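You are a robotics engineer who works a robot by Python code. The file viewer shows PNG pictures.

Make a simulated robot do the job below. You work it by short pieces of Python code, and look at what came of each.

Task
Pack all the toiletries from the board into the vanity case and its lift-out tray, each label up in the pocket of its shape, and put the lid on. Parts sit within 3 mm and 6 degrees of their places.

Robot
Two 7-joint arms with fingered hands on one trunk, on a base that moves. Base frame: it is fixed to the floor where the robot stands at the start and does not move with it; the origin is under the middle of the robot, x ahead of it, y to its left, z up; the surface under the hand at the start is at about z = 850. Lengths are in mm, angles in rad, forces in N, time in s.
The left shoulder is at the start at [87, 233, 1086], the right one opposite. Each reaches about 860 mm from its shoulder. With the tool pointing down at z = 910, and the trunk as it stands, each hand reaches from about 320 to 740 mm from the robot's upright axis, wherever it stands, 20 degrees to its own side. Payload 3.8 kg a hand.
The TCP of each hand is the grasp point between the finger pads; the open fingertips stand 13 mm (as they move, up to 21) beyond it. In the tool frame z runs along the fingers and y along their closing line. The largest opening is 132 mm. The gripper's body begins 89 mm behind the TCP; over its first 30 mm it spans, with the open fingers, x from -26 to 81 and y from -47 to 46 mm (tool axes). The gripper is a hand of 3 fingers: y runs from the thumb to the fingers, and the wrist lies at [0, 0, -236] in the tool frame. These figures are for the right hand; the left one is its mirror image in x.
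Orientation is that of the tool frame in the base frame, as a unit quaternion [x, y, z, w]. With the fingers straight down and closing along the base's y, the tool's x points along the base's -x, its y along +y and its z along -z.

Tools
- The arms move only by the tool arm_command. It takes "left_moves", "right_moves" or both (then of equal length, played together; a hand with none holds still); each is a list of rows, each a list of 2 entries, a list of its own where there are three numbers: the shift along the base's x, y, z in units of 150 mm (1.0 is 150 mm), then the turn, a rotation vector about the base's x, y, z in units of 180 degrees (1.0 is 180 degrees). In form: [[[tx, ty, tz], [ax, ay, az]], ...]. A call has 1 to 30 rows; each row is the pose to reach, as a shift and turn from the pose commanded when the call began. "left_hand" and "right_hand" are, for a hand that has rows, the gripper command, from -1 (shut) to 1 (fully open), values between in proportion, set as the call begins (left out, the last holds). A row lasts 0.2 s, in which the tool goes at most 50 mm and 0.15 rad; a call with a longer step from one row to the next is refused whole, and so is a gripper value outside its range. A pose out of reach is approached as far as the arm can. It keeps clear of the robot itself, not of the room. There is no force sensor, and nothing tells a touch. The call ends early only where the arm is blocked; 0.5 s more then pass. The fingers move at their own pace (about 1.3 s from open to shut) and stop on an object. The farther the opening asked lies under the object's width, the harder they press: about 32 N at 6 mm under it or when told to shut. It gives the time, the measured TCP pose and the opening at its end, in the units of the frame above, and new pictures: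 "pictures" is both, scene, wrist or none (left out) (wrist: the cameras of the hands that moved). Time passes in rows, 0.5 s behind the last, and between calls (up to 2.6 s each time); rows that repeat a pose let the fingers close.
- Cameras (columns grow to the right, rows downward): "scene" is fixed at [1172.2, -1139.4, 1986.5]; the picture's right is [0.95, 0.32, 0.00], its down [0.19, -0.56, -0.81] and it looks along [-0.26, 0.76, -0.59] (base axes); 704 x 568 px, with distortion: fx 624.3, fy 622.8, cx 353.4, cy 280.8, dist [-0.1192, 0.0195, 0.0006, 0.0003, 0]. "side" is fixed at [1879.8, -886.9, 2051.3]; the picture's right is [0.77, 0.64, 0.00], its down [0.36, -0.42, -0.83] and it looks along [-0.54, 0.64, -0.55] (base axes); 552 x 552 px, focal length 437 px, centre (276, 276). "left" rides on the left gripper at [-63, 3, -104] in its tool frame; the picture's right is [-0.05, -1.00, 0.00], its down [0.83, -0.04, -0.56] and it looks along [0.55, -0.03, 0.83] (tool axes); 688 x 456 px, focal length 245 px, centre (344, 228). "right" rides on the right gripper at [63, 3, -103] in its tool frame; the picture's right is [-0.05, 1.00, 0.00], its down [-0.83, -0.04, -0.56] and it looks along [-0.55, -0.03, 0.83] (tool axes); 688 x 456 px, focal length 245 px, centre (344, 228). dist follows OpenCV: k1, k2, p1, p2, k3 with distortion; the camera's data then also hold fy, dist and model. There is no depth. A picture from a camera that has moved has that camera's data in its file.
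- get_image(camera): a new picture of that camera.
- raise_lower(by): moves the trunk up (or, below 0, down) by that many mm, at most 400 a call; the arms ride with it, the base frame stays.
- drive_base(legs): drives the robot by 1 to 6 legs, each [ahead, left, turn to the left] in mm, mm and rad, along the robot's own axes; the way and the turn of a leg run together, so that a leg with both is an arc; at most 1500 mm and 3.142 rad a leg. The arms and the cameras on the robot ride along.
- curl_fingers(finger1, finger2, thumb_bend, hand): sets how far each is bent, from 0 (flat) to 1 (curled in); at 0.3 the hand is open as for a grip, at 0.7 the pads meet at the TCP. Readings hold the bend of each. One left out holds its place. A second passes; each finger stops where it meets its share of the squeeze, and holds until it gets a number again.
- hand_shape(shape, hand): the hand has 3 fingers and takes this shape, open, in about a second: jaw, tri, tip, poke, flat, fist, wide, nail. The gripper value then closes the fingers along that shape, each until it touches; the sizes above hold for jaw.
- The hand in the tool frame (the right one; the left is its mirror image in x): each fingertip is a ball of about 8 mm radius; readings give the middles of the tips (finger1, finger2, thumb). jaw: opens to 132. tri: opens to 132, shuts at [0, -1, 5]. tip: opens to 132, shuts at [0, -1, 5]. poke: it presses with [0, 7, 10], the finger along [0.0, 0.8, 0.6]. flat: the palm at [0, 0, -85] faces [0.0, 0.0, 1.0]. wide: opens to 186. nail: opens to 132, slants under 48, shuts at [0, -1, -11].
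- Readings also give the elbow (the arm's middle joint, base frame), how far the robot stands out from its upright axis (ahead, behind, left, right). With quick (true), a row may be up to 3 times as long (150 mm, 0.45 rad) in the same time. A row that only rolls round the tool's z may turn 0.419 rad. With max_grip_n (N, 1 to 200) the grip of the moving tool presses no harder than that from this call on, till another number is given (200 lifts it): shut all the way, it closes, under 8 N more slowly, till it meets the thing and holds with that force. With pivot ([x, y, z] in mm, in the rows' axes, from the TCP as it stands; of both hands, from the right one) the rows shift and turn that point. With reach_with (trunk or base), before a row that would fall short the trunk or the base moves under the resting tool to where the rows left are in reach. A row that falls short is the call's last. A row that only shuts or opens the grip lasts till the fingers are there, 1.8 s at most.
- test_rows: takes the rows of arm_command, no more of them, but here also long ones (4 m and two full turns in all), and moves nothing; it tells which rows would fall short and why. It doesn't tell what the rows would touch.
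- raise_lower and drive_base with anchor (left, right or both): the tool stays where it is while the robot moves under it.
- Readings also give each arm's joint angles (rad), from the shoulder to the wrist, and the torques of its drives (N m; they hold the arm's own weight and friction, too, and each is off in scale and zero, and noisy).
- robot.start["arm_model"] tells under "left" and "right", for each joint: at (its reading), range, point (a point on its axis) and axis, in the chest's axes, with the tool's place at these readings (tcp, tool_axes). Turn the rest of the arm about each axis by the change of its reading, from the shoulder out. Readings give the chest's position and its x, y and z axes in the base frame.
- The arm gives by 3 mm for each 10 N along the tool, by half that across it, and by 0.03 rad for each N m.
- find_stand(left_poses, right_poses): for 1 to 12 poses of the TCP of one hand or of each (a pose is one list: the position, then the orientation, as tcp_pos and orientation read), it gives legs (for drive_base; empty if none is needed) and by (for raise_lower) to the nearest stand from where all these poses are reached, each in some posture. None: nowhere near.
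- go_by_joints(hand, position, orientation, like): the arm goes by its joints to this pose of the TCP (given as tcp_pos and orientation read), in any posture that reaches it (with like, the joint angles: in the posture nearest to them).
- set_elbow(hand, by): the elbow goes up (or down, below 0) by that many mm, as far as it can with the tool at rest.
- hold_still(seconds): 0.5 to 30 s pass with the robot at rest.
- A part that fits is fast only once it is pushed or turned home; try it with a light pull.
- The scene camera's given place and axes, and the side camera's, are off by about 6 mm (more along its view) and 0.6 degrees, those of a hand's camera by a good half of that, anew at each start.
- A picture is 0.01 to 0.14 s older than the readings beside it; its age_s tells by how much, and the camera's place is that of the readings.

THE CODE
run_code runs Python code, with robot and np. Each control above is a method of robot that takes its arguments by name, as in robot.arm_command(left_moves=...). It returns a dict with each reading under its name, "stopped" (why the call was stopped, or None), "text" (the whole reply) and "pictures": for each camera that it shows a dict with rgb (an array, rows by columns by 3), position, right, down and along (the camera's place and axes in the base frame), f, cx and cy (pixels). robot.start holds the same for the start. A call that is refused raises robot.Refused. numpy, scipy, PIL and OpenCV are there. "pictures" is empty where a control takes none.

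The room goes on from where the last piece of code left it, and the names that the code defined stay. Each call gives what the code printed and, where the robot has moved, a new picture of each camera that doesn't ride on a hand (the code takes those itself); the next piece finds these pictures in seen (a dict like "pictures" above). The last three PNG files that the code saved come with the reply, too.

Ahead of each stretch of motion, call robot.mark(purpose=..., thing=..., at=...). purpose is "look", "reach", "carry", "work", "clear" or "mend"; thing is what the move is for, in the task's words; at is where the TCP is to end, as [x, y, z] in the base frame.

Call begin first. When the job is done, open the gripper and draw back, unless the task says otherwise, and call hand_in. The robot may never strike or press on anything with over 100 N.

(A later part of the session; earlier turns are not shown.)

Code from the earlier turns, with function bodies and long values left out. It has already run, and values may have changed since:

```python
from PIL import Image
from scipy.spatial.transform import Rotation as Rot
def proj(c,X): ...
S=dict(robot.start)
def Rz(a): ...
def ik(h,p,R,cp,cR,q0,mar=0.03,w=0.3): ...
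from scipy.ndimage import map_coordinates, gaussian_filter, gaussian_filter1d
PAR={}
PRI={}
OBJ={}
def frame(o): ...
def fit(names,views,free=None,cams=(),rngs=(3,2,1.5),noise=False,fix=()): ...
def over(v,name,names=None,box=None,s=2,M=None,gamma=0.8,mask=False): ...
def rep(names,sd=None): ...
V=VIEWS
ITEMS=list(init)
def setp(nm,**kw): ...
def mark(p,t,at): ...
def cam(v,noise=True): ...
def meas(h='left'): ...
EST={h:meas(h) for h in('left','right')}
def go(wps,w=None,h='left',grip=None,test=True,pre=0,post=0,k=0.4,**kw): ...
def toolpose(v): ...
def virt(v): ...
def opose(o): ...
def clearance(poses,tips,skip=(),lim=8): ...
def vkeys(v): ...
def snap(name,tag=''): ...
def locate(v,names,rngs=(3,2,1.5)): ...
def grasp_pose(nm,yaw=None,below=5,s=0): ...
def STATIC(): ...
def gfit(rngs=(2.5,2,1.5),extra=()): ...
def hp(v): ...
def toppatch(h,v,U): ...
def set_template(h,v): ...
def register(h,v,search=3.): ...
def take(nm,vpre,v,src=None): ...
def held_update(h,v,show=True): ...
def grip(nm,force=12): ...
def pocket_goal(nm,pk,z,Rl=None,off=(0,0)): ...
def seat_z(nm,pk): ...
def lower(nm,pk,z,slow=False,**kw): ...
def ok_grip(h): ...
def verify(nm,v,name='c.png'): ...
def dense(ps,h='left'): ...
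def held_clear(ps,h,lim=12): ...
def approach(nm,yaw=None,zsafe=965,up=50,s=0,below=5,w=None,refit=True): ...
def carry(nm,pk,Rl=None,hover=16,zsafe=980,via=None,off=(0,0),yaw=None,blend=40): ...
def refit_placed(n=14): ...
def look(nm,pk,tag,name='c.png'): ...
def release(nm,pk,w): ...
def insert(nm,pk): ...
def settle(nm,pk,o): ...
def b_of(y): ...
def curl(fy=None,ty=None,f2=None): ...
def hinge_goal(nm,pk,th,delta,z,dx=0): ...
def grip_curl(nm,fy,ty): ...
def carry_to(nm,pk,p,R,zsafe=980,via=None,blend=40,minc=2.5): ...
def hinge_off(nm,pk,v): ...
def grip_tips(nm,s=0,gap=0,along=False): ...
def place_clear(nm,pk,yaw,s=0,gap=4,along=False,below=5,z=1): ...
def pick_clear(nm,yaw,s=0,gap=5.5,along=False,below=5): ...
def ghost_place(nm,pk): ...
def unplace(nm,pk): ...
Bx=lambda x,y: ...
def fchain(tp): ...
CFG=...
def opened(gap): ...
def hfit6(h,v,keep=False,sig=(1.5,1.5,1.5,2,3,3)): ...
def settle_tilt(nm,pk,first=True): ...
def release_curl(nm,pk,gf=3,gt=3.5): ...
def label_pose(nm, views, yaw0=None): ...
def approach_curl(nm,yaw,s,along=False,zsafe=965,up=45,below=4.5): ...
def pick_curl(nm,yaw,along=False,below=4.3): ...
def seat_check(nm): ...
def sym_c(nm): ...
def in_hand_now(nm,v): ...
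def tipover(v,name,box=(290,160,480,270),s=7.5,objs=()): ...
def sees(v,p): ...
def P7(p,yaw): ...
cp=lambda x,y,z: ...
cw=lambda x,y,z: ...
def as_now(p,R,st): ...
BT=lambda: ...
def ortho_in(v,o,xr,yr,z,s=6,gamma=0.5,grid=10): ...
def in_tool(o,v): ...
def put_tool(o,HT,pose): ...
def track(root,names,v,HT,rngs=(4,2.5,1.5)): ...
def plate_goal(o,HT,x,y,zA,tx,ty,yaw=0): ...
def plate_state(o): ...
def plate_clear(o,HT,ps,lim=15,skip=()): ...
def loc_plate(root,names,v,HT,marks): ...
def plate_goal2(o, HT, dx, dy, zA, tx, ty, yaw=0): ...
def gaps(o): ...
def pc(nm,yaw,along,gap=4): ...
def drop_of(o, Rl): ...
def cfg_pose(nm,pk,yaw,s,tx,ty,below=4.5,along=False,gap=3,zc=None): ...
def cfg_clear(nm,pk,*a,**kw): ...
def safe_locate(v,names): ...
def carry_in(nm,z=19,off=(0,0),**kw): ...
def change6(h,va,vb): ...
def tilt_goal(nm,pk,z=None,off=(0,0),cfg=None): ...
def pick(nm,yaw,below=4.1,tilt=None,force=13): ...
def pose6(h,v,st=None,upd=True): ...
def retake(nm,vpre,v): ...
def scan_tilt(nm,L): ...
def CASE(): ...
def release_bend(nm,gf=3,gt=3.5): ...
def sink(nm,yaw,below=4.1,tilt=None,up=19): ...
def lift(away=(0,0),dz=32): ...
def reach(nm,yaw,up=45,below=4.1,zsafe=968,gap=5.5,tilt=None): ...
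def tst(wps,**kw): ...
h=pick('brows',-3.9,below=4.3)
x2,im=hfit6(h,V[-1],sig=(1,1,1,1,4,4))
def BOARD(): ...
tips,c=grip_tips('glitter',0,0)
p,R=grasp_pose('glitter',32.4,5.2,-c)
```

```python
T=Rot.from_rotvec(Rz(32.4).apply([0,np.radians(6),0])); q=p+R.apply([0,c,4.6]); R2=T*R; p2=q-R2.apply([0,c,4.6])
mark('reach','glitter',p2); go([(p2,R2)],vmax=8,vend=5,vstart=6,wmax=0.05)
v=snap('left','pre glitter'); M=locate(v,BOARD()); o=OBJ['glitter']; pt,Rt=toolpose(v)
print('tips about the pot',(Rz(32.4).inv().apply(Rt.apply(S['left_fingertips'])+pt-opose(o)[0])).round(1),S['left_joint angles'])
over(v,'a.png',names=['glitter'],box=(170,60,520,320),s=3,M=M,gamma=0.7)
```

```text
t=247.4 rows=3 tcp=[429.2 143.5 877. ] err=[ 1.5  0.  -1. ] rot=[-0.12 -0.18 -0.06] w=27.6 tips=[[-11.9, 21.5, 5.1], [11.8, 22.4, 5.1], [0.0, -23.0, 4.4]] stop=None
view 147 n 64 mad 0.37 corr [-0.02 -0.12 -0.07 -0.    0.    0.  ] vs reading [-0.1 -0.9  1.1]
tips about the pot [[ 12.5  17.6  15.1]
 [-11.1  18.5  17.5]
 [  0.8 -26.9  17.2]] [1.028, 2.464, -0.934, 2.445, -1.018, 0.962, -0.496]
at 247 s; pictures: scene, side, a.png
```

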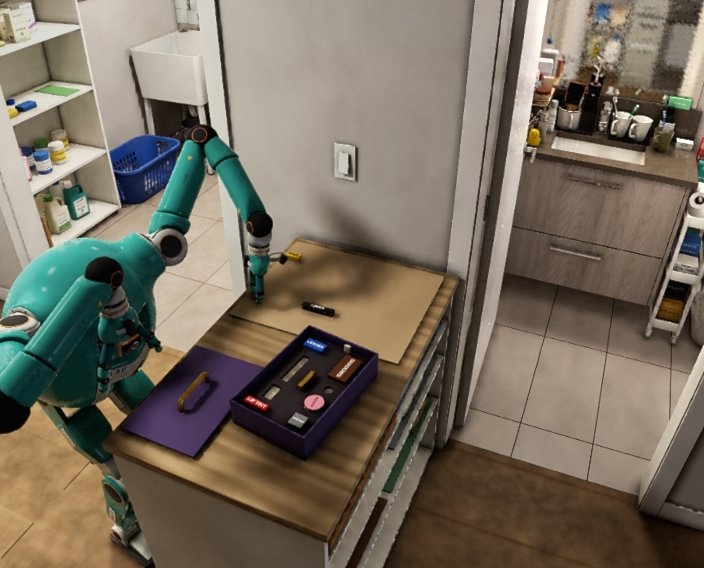

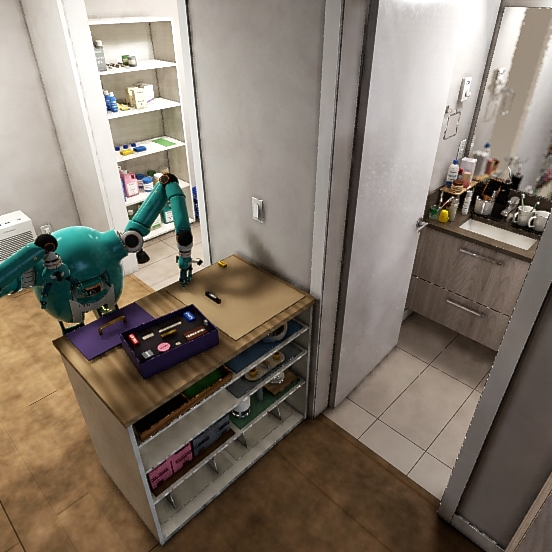

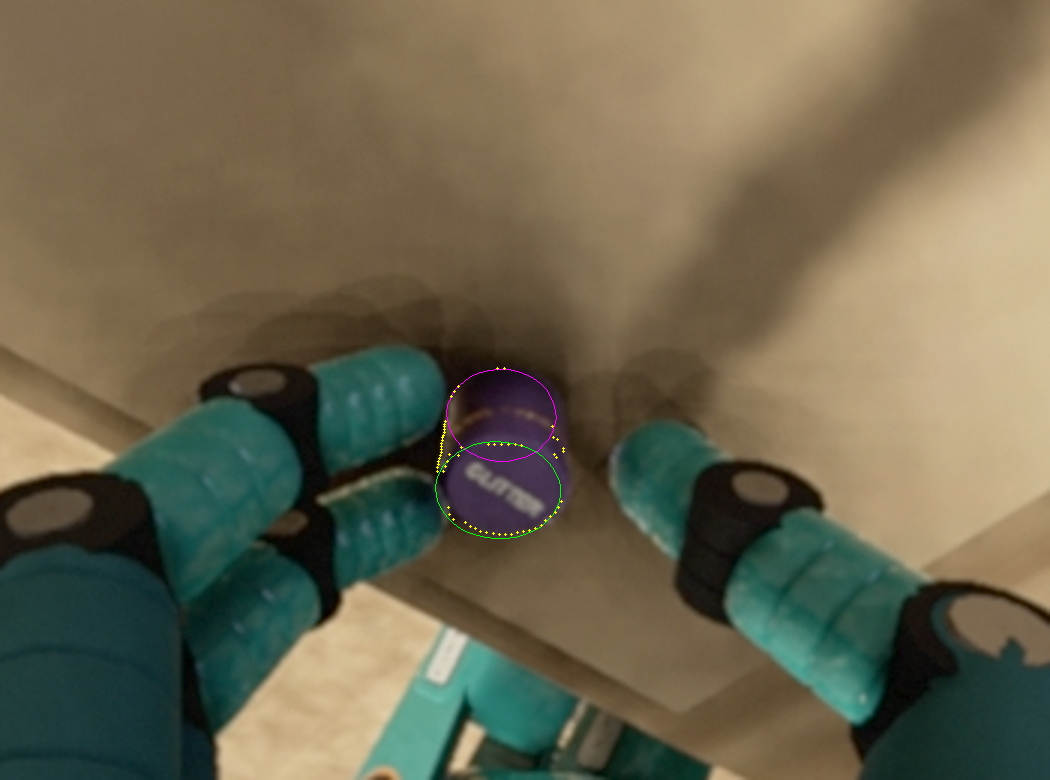

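```python
vp=V[-1]; ks=vkeys(vp)[6:]
for k in ks[:3]: PRI[k]=(0.,1.5)
for k,d in zip(ks[:3],Rz(32.4).apply([0,1.6,0])): PAR[k]+=d
M=locate(vp,BOARD(),rngs=(2,1.5,1.5)); pt,Rt=toolpose(vp)
print('tips about the pot',(Rz(32.4).inv().apply(Rt.apply(S['left_fingertips'])+pt-opose(o)[0])).round(1))
over(vp,'a.png',names=['glitter'],box=(270,140,410,280),s=5,M=M,gamma=0.6)
h=grip('glitter',10); x=retake('glitter',vp,V[-1]); x2,im=hfit6(h,V[-1],sig=(1,1,1,1,4,4)); print(x2.round(2))
over(virt(V[-1]),'b.png',names=[h['name']],box=(270,140,410,280),s=5,gamma=0.6)
```

```text
view 147 n 96 mad 0.49 corr [-0.88  1.09  0.16  0.01  0.01 -0.  ] vs reading [-0.9  0.3  1.3]
tips about the pot [[ 12.4  19.1  15.3]
 [-11.1  20.   17.8]
 [  0.7 -25.4  17.4]]
t=248.9 tcp=[429.3, 143.7, 877.1] w=12.8 tips=[[-12.6, 12.1, 5.6], [12.0, 14.6, 4.4], [-0.2, -14.1, 4.3]] bend=[0.67, 0.67, 0.66] stop=None
moved by closing [-0.49 -1.06 -0.56] ncc 0.991 in hand [  0.66   1.38 -21.71  -0.56   0.24  -5.97]
pose6 [  2.06   1.36 -20.09  -0.9    0.03  -6.95] change [ 0.56 -1.01  1.59 -0.9  -0.21 -0.98] ncc 0.9915
[  2.09   1.4  -20.06  -0.9   -0.85  -7.17]
at 249 s; pictures: scene, side, a.png, b.png
```

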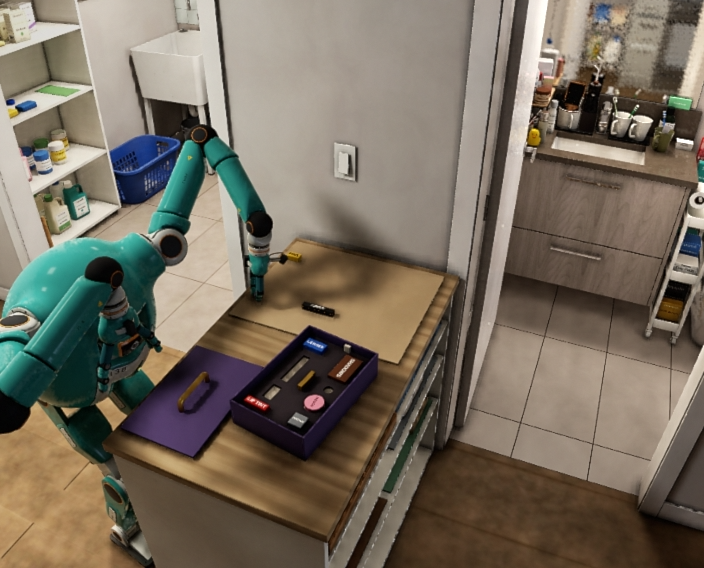

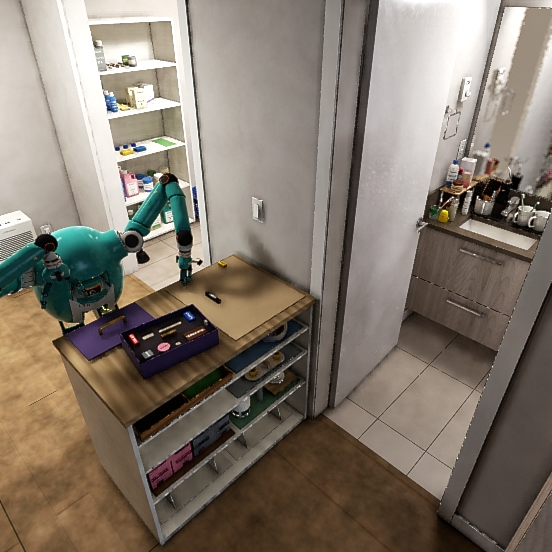

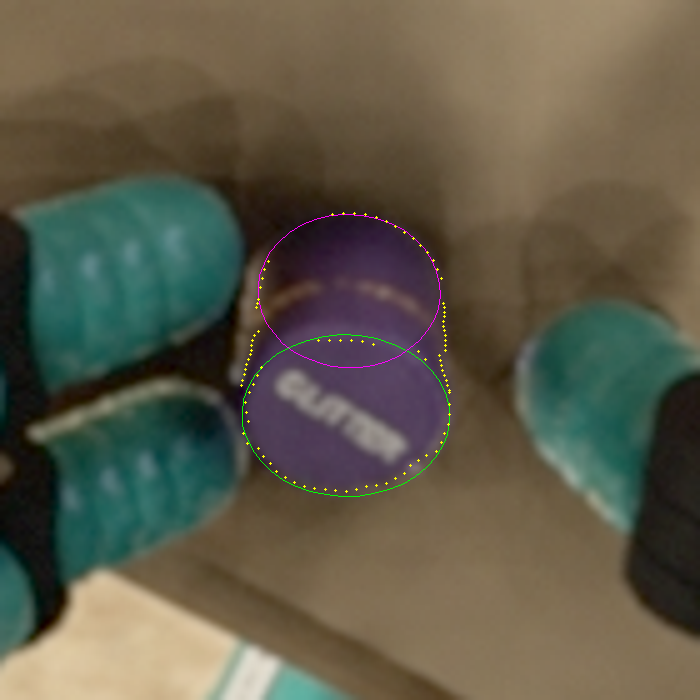

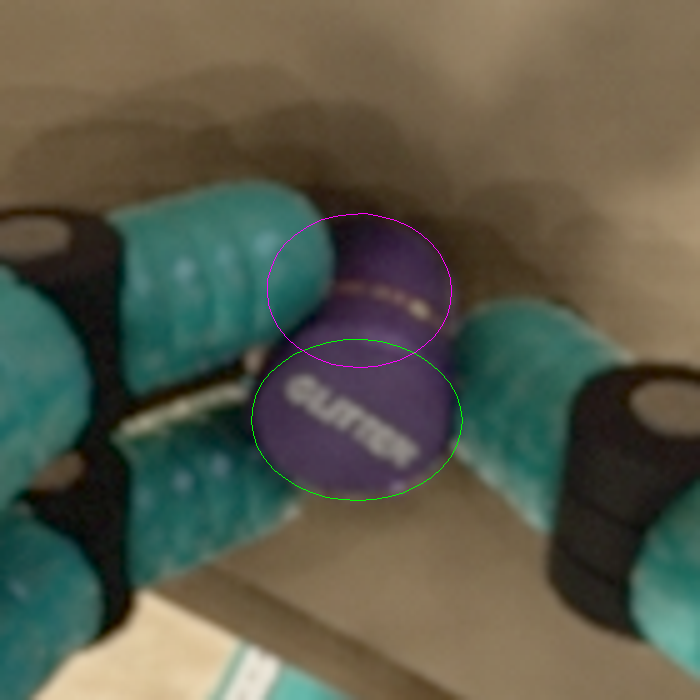

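```python
setp('h_glitter',x=1.2,y=1.4,z=-21.1,rx=0,ry=-6.5); set_template(h,V[-1])
for y in(35,45,52,60):
    ps,Rs,zs,drop=tilt_goal('glitter','t_glitter',cfg=(y,0,0,0)); print(y,round(zs,1),clearance([(ps,Rs)],opened(2.5),lim=12))
CFG['glitter']=(50,0,0,0)
o=carry_in('glitter',21,zsafe=970); pose6(h,V[-1],st=np.zeros(6),upd=False); x2,im=hfit6(h,V[-1],sig=(1,1,1,1,4,4)); print(x2.round(2),S['left_joint angles'])
over(virt(V[-1]),'b.png',names=[h['name']],box=(270,140,410,280),s=5,gamma=0.6)
```

```text
35 3.0 {'tray': 2.0, 'p_shadows': 2.5, 'p_rouge': 10.5}
45 3.0 {'w0': 9.5, 'tray': 2.0, 'p_shadows': 3.0}
52 3.0 {'w0': 7.3, 'tray': 2.0, 'tab': 11.9, 'p_shadows': 3.7}
60 3.0 {'w0': 5.1, 'tray': 2.0, 'tab': 10.8, 'p_shadows': 4.9}
seat z 3.0 drop 0.0 {'tray': 2.0, 'p_shadows': 4.7}
clear {} held {}
t=252.7 rows=16 tcp=[ 774.9 -175.2  939.1] err=[ 0.4 -0.7  0.6] rot=[ 0.09 -0.17  0.14] w=12.7 tips=[[-12.6, 12.1, 5.6], [12.0, 14.6, 4.4], [-0.2, -14.1, 4.3]] stop=None
slip [ 0.36 -0.04  0.09] ncc 0.982 edge mad 0.6 42
view 149 n 513 mad 0.28 corr [-1.01 -0.12 -0.62 -0.04 -0.03  0.03] vs reading [-0.7  0.4 -0.5]
view 149 n 562 mad 0.26 corr [-0.98  0.21 -0.61 -0.13 -0.05  0.1 ] vs reading [-0.7  0.7 -0.5]
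offset [ 0.1   0.23 21.08] [ 0.01 -0.24 49.42]
pose6 [  7.37   0.92 -15.75  -3.08  -1.44 -13.44] change [ 3.19  0.11  4.88 -2.28 -1.44 -6.94] ncc 0.9853
[  1.47   1.02 -20.73  -0.8    0.63  -7.83] [2.061, 0.679, -1.189, 0.7, -1.497, 1.766, -0.225]
at 253 s; pictures: scene, side, c.png, b.png
```

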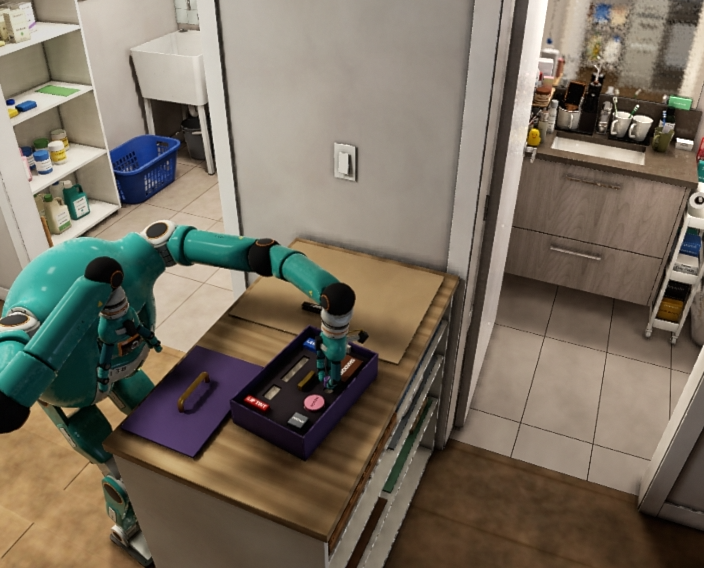

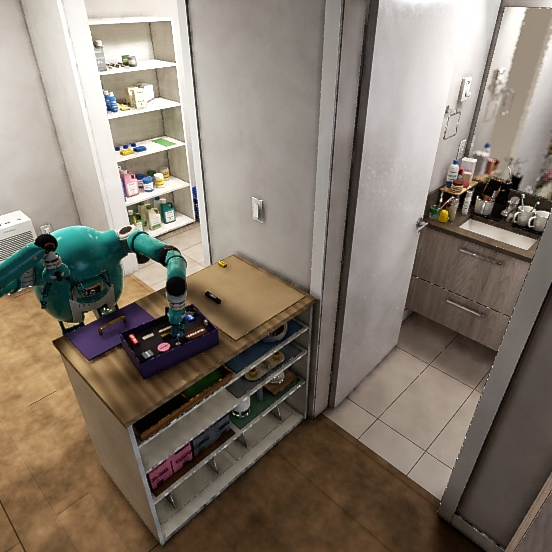

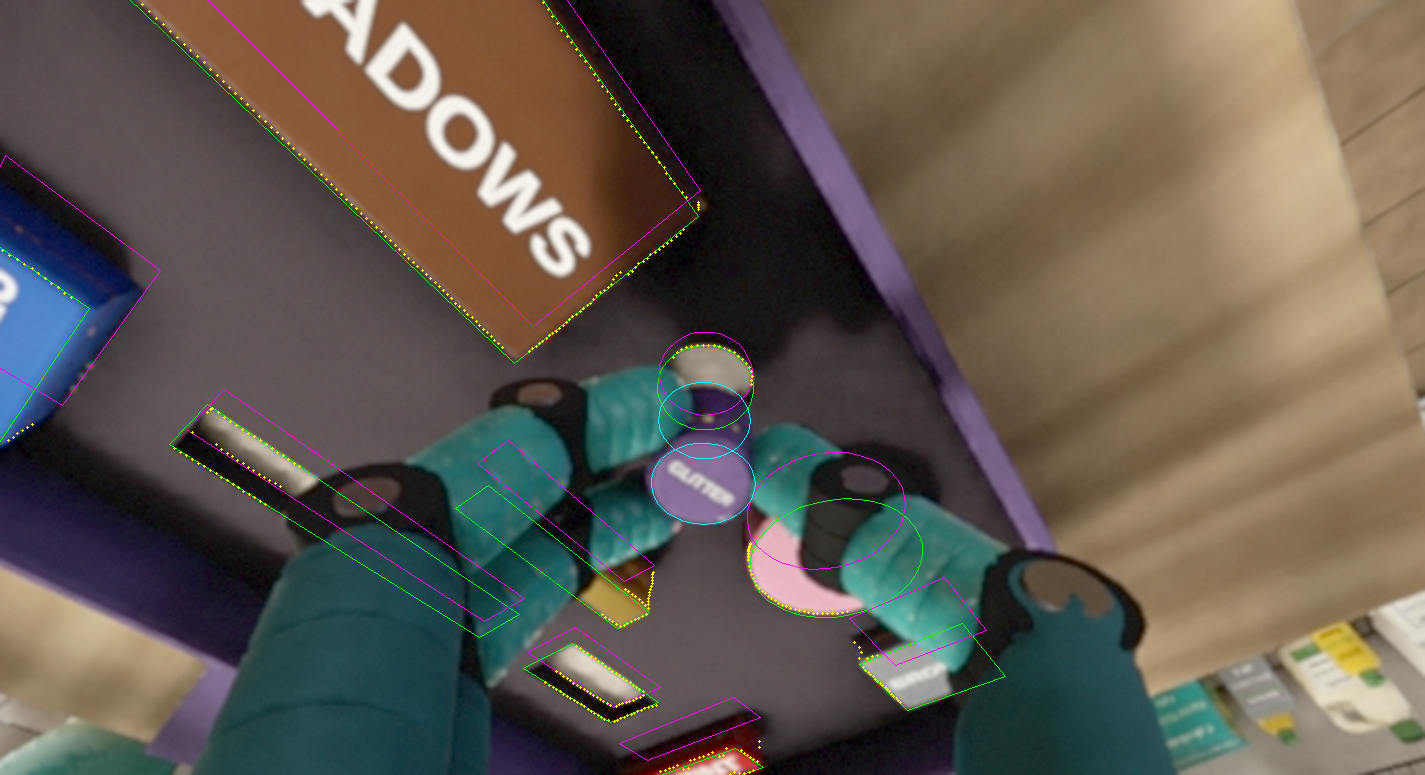

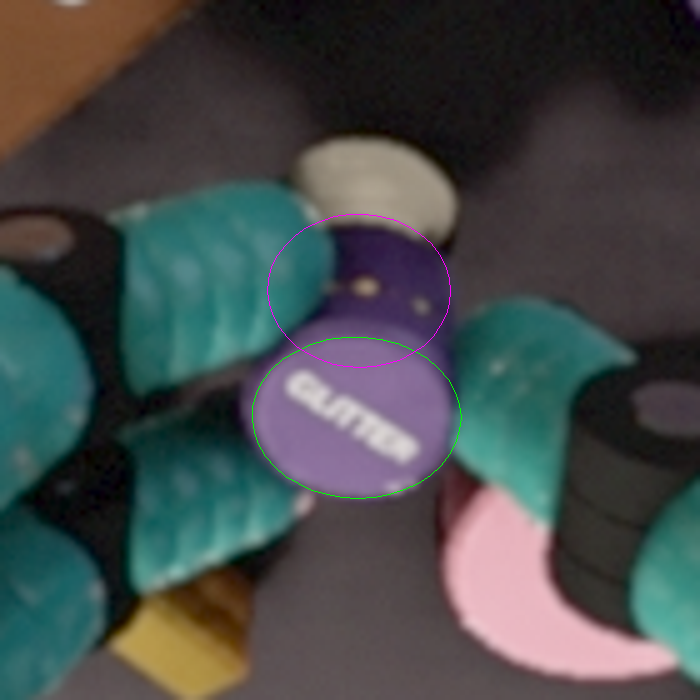

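```python
setp('h_glitter',x=1.0,y=1.4,z=-21.0,rx=-0.5,ry=-5.5); set_template(h,V[-1]); CFG['glitter']=(54,0,0,0)
o,zs=settle_tilt('glitter','t_glitter')
over(virt(V[-1]),'c.png',names=[h['name']],box=(270,140,410,280),s=5,gamma=0.5)
```

```text
clear {}
t=253.5 rows=2 tcp=[ 774.4 -174.9  927.9] err=[-0.1 -0.3  0.7] rot=[ 0.07  0.09 -0.14] w=12.7 tips=[[-12.6, 12.1, 5.6], [12.0, 14.6, 4.4], [-0.2, -14.1, 4.3]] stop=None
slip [0.   0.   0.16] ncc 0.999 edge mad 0.6 37
view 150 n 517 mad 0.38 corr [ 0.78 -0.79  1.48 -0.09 -0.12  0.16] vs reading [ 0.6  0.7 -0.3]
offset [ 0.45  0.54 10.27] [-0.08 -0.06 53.36]
seat z 2.8 clear {'tray': 2.0, 'p_shadows': 5.0}
t=254.4 rows=2 tcp=[ 775.8 -174.5  920.8] err=[1.3 0.1 0.7] rot=[ 0.07  0.09 -0.14] w=12.8 tips=[[-12.6, 12.1, 5.6], [12.0, 14.6, 4.4], [-0.2, -14.1, 4.3]] stop=None
slip [-0.08 -0.04 -0.07] ncc 0.997 edge mad 0.43 28
view 151 n 501 mad 0.3 corr [ 0.47  0.01 -0.63 -0.17 -0.3  -0.02] vs reading [-0.9 -0.9 -0.1]
offset [ 0.6  -0.71  3.33] [-0.09 -0.2  53.17]
low edge over floor 3.3 high edge 3.3
at 254 s; pictures: scene, side, a.png, b.png, c.png
```

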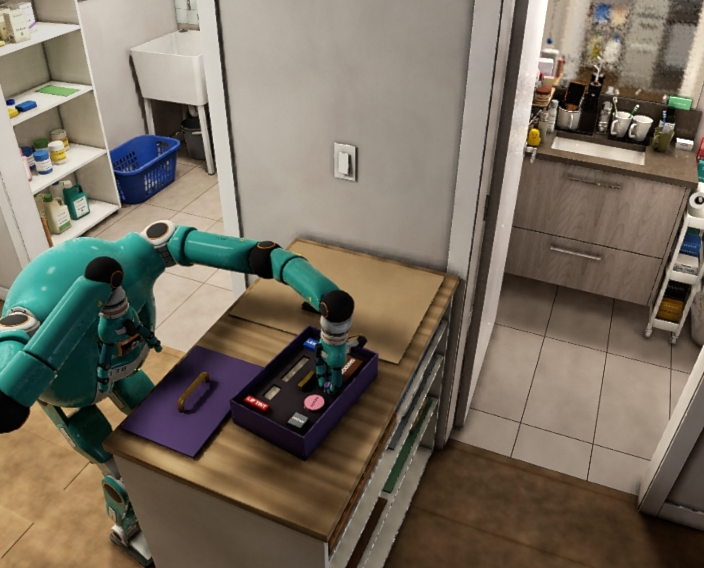

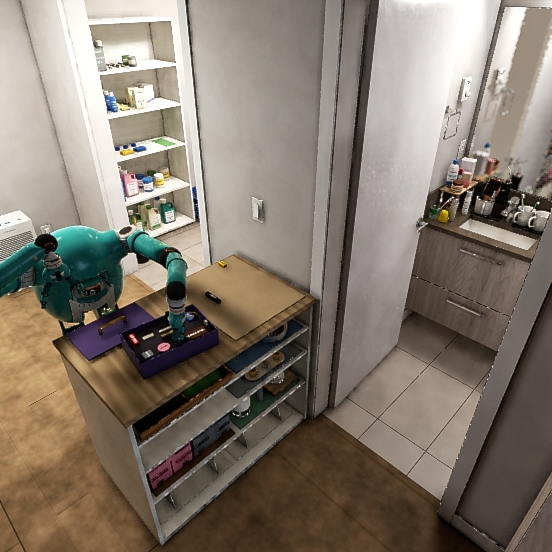

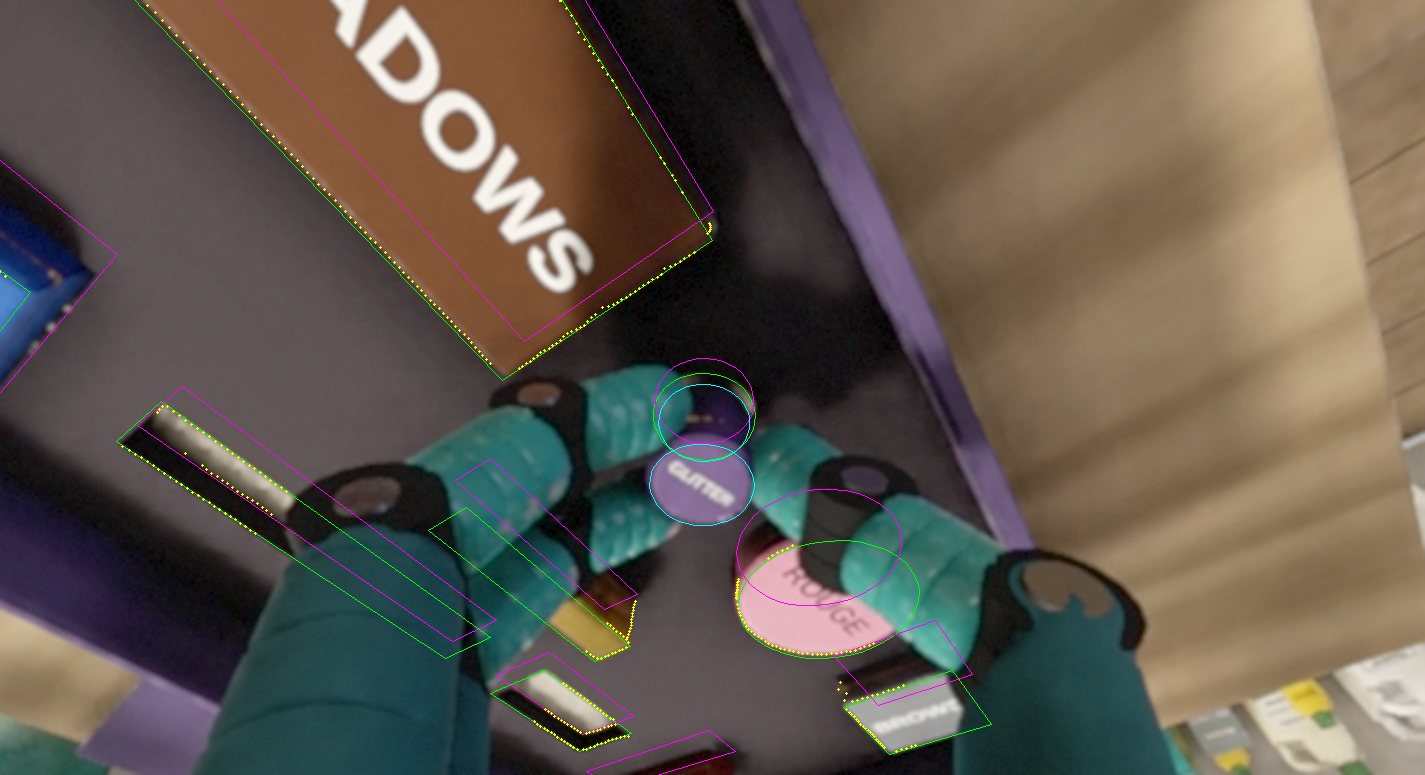

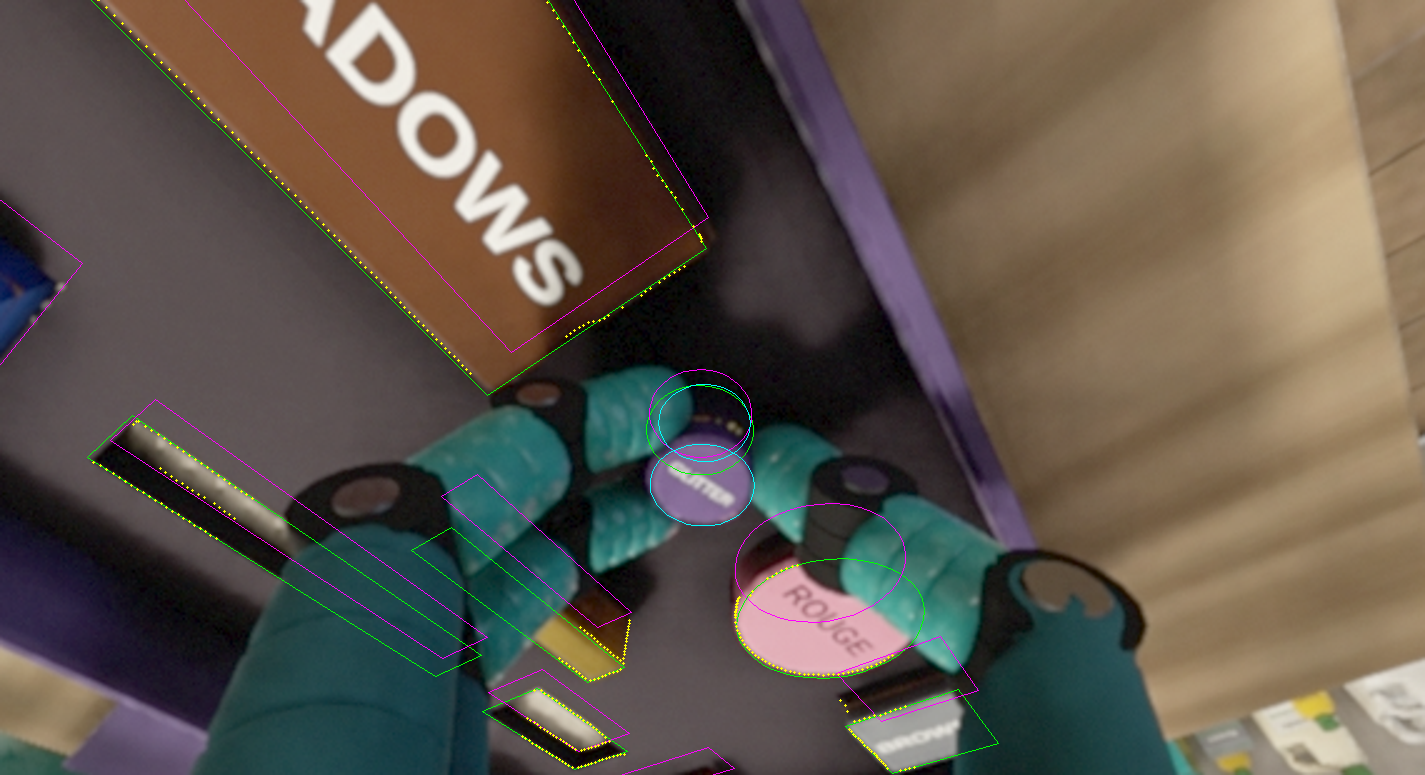

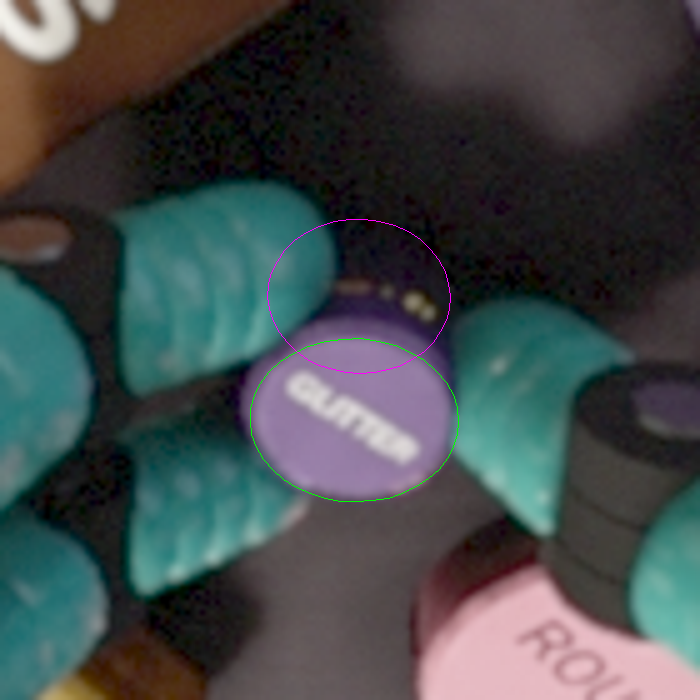

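```python
release('glitter','t_glitter',21); seat_check('glitter')
```

```text
t=255.6 tcp=[774.8, -175.1, 920.5] w=20.4 tips=[[-12.1, 16.2, 4.3], [11.8, 18.2, 4.8], [-0.4, -19.0, 3.6]] bend=[0.65, 0.64, 0.64] stop=None
view 152 n 514 mad 0.31 corr [ 0.22  0.26  0.97 -0.1  -0.21  0.05] vs reading [ 0.3 -0.8 -0. ]
seated? glitter top off [-0.3 -1.5 -0.3] yaw/tilt [ 0.   0.7 -2. ] edges 60
glitter seated fit [ 0.4 -1.6  3.2] ncc 0.994 | free [-0.2 -2.2 -1.   3.1  0.2  0.4] ncc 0.994
at 256 s; pictures: scene, side, c.png
```

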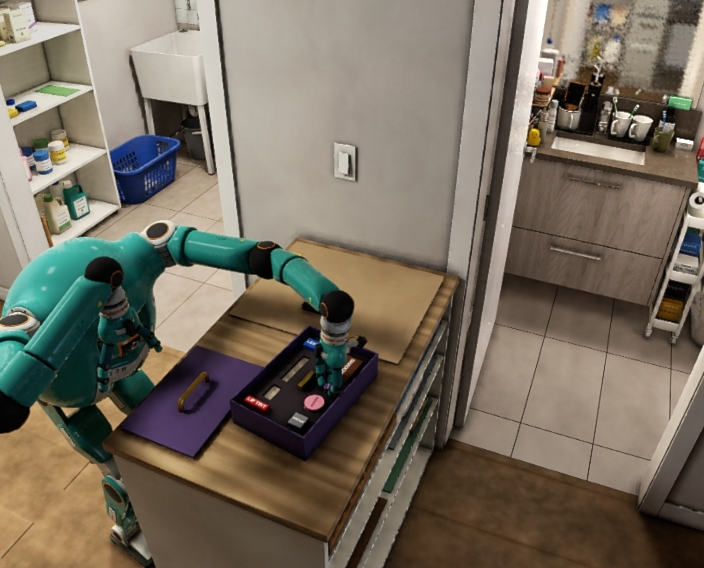

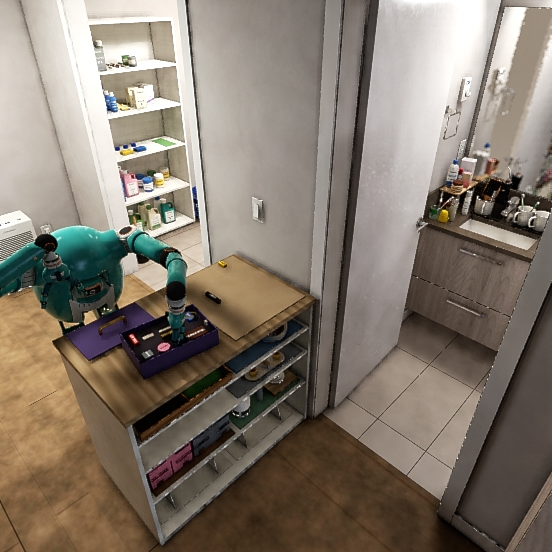

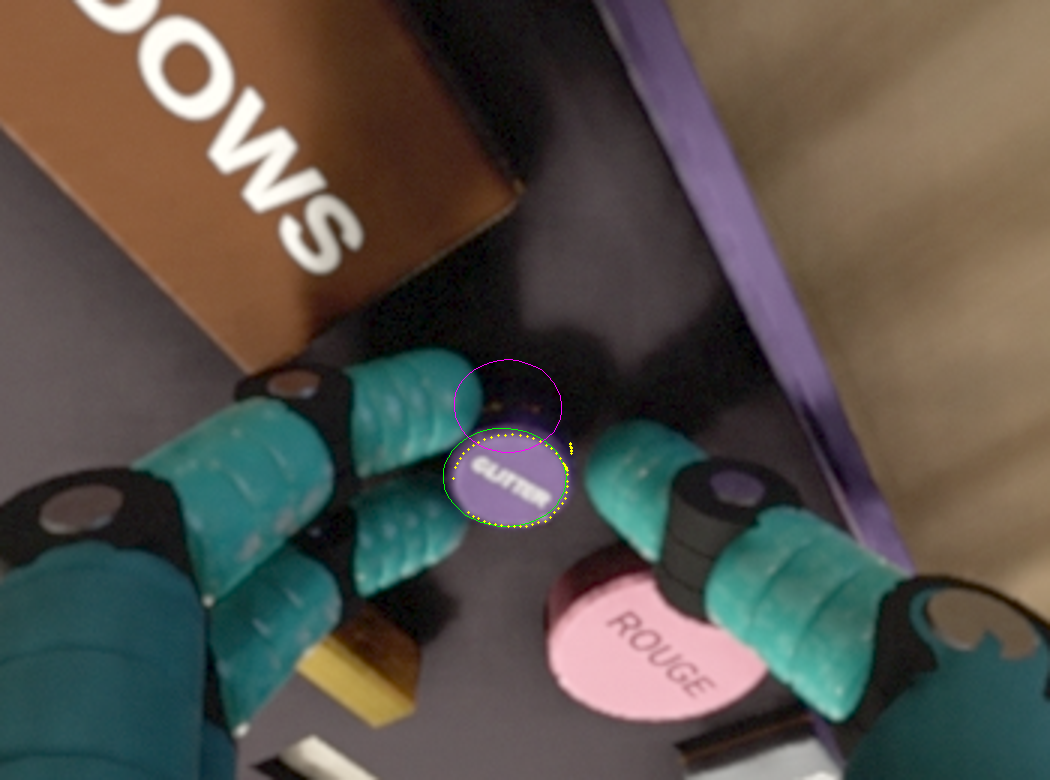

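```python
setp('pins',L=43.8,W=22.3,H=19,y=376.2)
lift((0,0),38)
reach('pins',-3.9,gap=6.5)
over(V[-1],'b.png',names=['pins'],box=(270,100,420,250),s=5,gamma=0.8)
```

```text
lift {}
t=256.8 rows=3 tcp=[ 774.  -176.3  957.3] err=[-1.1 -0.4 -1.2] rot=[ 0.01  0.4  -0.11] w=21.1 tips=[[-12.2, 18.3, 5.0], [12.4, 18.4, 4.9], [-0.4, -19.0, 3.6]] stop=None
view 153 n 538 mad 0.32 corr [-0.17 -0.59  0.72 -0.09 -0.26  0.19] vs reading [-0.4  0.4  0.1]
seated? glitter top off [-0.5  0.4 -0.1] yaw/tilt [ 0.  -0.7 -0.2] edges 57
w 35.3 clear {}
t=260.8 rows=18 tcp=[441.7 375.3 921.2] err=[ 0.4 -0.9  0.1] rot=[0.35 0.22 0.23] w=35.2 tips=[[-12.5, 25.0, 5.3], [12.3, 25.9, 4.5], [-0.6, -25.5, 4.9]] stop=None
view 154 n 95 mad 0.36 corr [-2.09  1.01  0.18  0.04  0.1  -0.  ] vs reading [-0.9  2.1 -2.2]
pins      x=441.7 y=375.1 z=856.6 yaw=-3.9 L=45.8 W=23.2 H=18.1
view 154 n 100 mad 0.23 corr [-1.53  0.32  0.48  0.02  0.08 -0.01] vs reading [-0.3  1.4 -1.9]
at 261 s; pictures: scene, side, c.png, b.png
```

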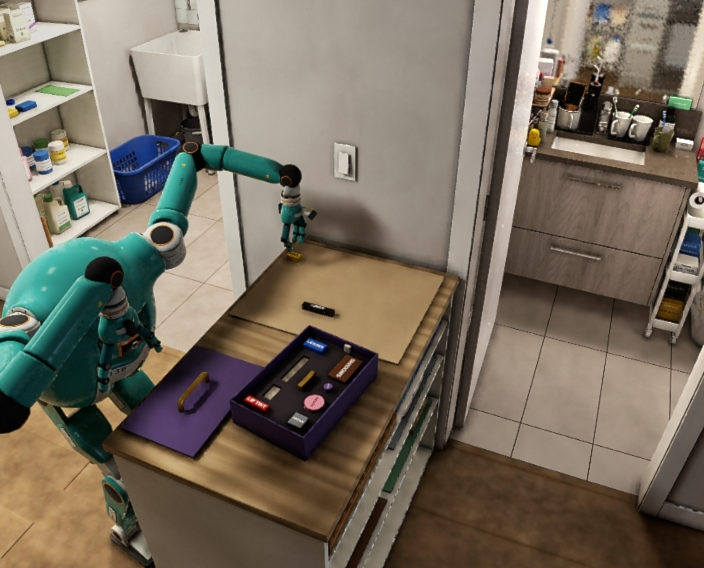

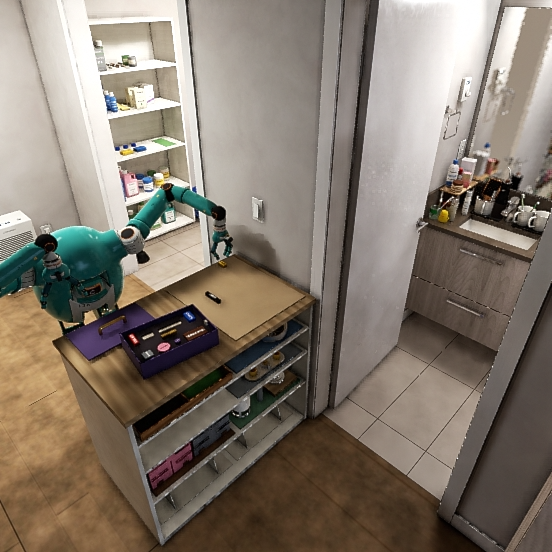

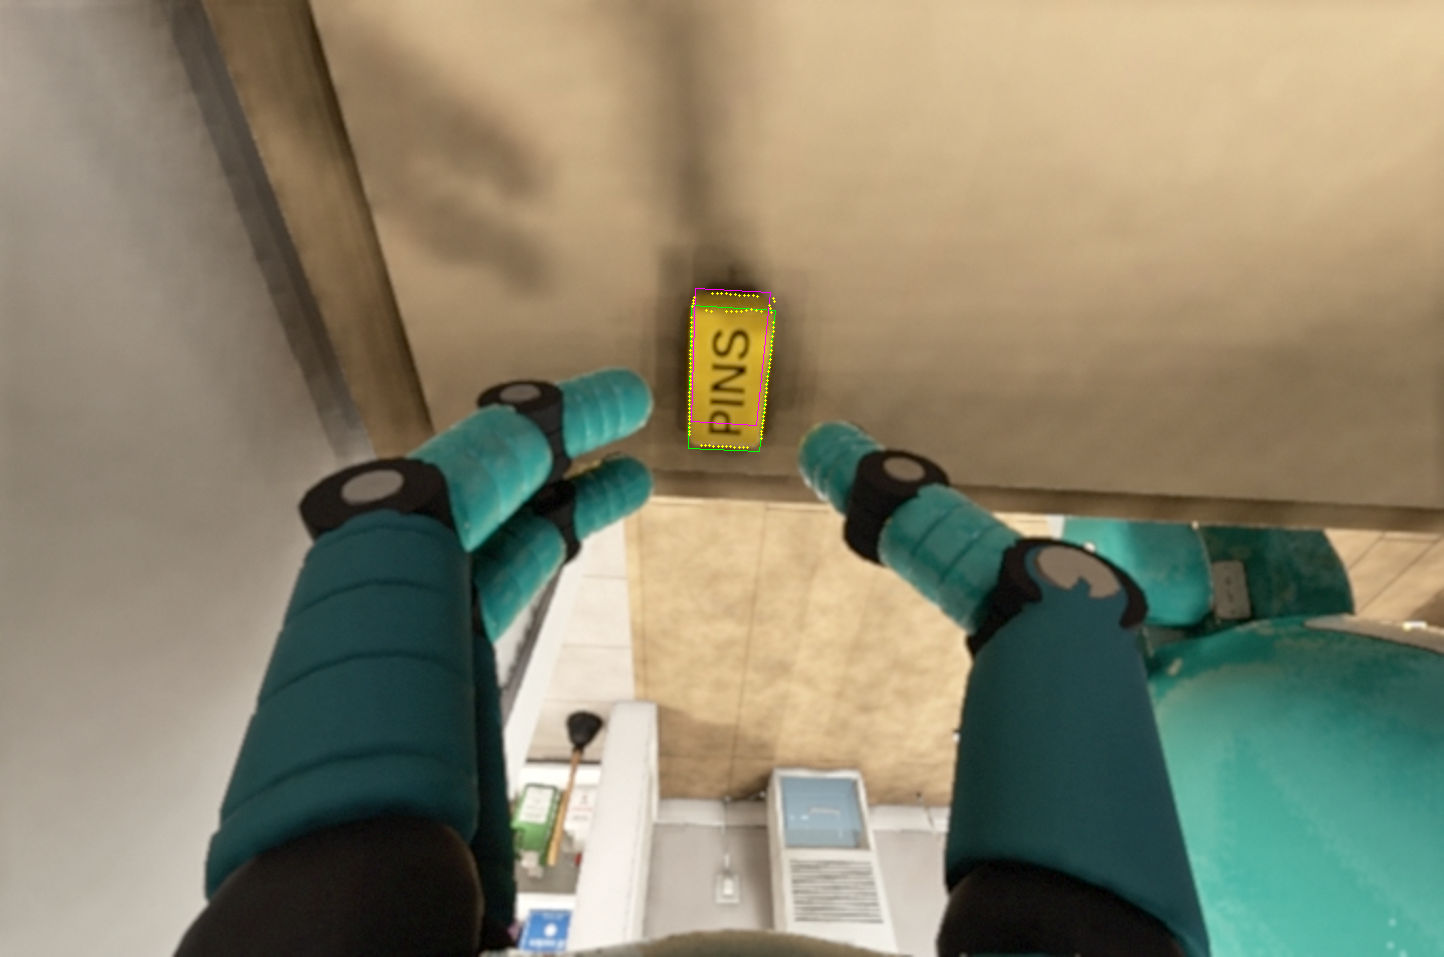

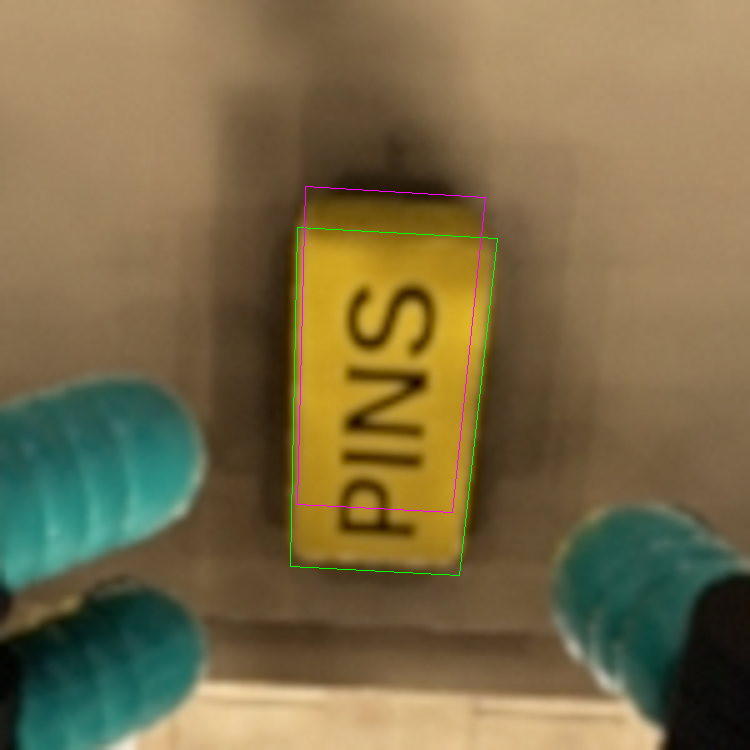

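```python
op=OBJ['pins']; vs=[V[i] for i in(64,65,66,137,102,129,112)]
M,sd=fit(['pins'],vs+[V[154]],free=[op['k'][a] for a in('x','y')],rngs=(2,1.5))
def lab(v,H,dx=0,dy=0):
    a,b=np.meshgrid(np.arange(-19,19.1,.5)+dx,np.arange(-8,8.1,.5)+dy,indexing='ij'); R,t=frame(op); X=np.c_[a.ravel(),b.ravel(),np.full(a.size,H)]@R.T+t
    uv=proj(cam(v),X)-0.5; p=map_coordinates(hp(v),[uv[:,1],uv[:,0]],order=1,mode='nearest'); p=p-p.mean(); return p/np.linalg.norm(p)
for i,j in [(64,137),(64,129),(64,102),(137,102),(65,137),(64,154),(137,154),(129,154),(102,154),(112,154)]:
    Hs=np.arange(14,26,0.2); n=[lab(V[i],H)@lab(V[j],H) for H in Hs]; print(i,j,round(Hs[np.argmax(n)],1),round(max(n),2))
# centre from the dark lettering's extent in the near view
im=ortho_in(V[64],op,(-30,30),(-20,20),18.6,s=10,gamma=0.8); im2=ortho_in(V[137],op,(-30,30),(-20,20),18.6,s=10,gamma=0.8); im3=ortho_in(V[154],op,(-30,30),(-20,20),18.6,s=10,gamma=0.8)
I=Image.new('RGB',(1200,600)); [I.paste(x,(400*k,0)) for k,x in enumerate((im,im2,im3))]; I.save('a.png'); rep(['pins'])
```

```text
64 137 18.8 0.92
64 129 18.8 0.76
64 102 20.0 0.79
137 102 19.8 0.48
65 137 18.0 0.89
64 154 20.4 0.95
137 154 18.4 0.73
129 154 18.6 0.76
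102 154 20.0 0.83
112 154 19.0 0.74
pins      x=441.7 y=375.0 z=856.6 yaw=-3.9 L=45.8 W=23.2 H=18.1
at 261 s; pictures: a.png
```

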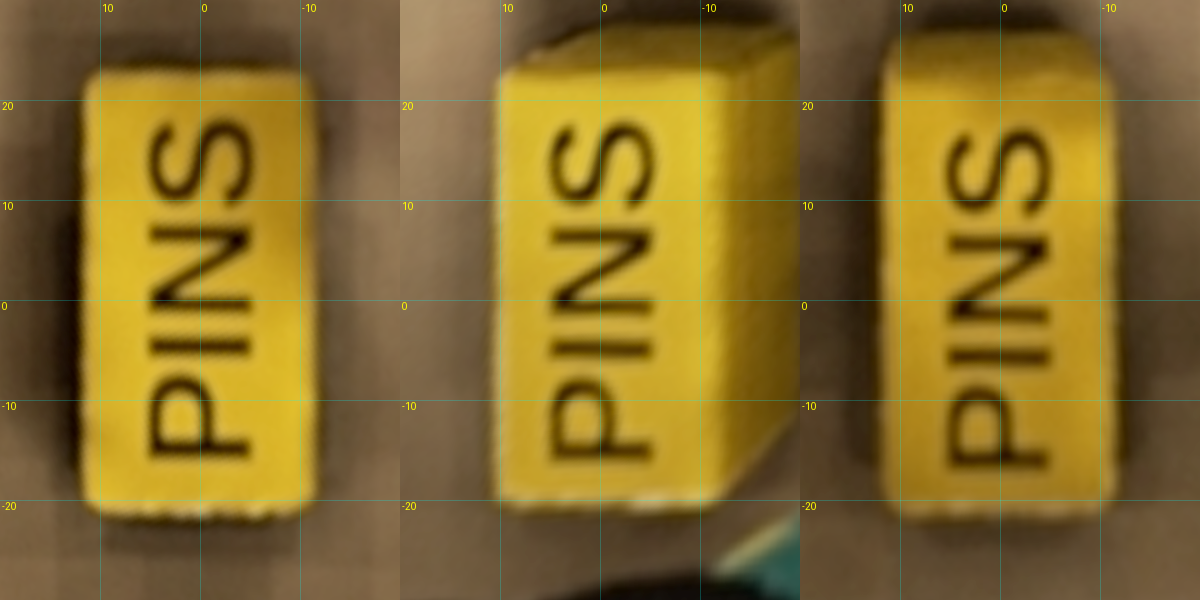

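```python
setp('pins',x=442.5,y=374.95,L=44.5,W=22.9,H=18.8); M=locate(V[-1],BOARD())
h=pick('pins',-3.9,below=4.3); assert S['left_grip_width']>17
x=retake('pins',V[-2],V[-1]); set_template(h,V[-1]); scan_tilt('pins',[(a,0) for a in(0,2,3,4)])
CFG['pins']=(0,0,3,0)
o=carry_in('pins',20,(0,-1),zsafe=970); pose6(h,V[-1],st=np.zeros(6),upd=False); x2,im=hfit6(h,V[-1],sig=(1,1,1,1,4,4)); print(x2.round(2))
over(virt(V[-1]),'b.png',names=[h['name']],box=(250,110,450,300),s=4.5,gamma=0.6)
```

```text
view 154 n 100 mad 0.29 corr [-1.02  0.16  0.03  0.    0.05 -0.02] vs reading [ 0.2  1.2 -2.4]
c 0.0 clear {'pins': 5.6}
t=262.0 rows=4 tcp=[442.7 373.1 876.4] err=[ 0.2 -1.8  0.7] rot=[ 0.22 -0.24 -0.34] w=35.2 tips=[[-12.5, 25.0, 5.3], [12.3, 25.9, 4.5], [-0.6, -25.5, 4.9]] stop=None
view 155 n 126 mad 0.18 corr [ 0.03 -0.28 -0.88 -0.    0.    0.02] vs reading [-0.7  1.8 -0.1]
match 0.99 in hand [  0.4  -0.  -19.7] tips under top 3.7
t=263.3 tcp=[442.6, 373.1, 876.6] w=20.2 tips=[[-12.1, 16.5, 5.0], [12.2, 17.0, 4.5], [0.2, -18.7, 3.9]] bend=[0.65, 0.65, 0.63] stop=None
moved by closing [-0.27 -1.73 -0.76] ncc 0.992 in hand [  0.17  -1.77 -19.66  -0.49  -0.41   0.11]
pose6 [  0.44  -1.83 -19.17  -0.49  -0.64   0.24] change [ 0.04 -1.72  0.5  -0.77 -0.23  0.12] ncc 0.9939
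(0, 0) edges 2.7 2.7 {'w1': 2.2, 'tray': 2.0}
(2, 0) edges 2.2 3.0 {'w1': 3.6, 'tray': 2.0}
(3, 0) edges 2.4 3.6 {'w1': 4.4, 'tray': 2.0}
(4, 0) edges 2.5 4.1 {'w1': 5.3, 'tray': 2.0}
seat z 3.0 drop 0.6 {'w1': 4.4, 'tray': 2.0}
clear {} held {}
t=267.8 rows=20 tcp=[ 648.9 -224.8  937.7] err=[-0.6  0.3  2.1] rot=[-0.27 -0.24 -0.08] w=20.2 tips=[[-12.1, 16.5, 5.0], [12.2, 17.0, 4.5], [0.2, -18.7, 3.9]] stop=None
slip [ 0.45 -0.09 -0.32] ncc 0.808 edge mad 0.5 80
view 157 n 485 mad 0.51 corr [ 0.11  0.44  0.03  0.12 -0.18 -0.02] vs reading [ 0.4 -1.  -0.5]
view 157 n 497 mad 0.47 corr [ 0.08  0.57  0.27  0.29 -0.13  0.09] vs reading [ 0.3 -0.9 -0.2]
offset [-0.2  -1.07 21.87] [ 2.71  0.01 -0.24]
pose6 [  1.38  -1.65 -19.    -0.69   0.08  -1.13] change [ 0.04  0.03  0.17  0.11  0.72 -1.37] ncc 0.8168
[  0.48  -2.13 -19.48  -0.98  -0.95  -0.82]
at 268 s; pictures: scene, side, a.png, c.png, b.png
```

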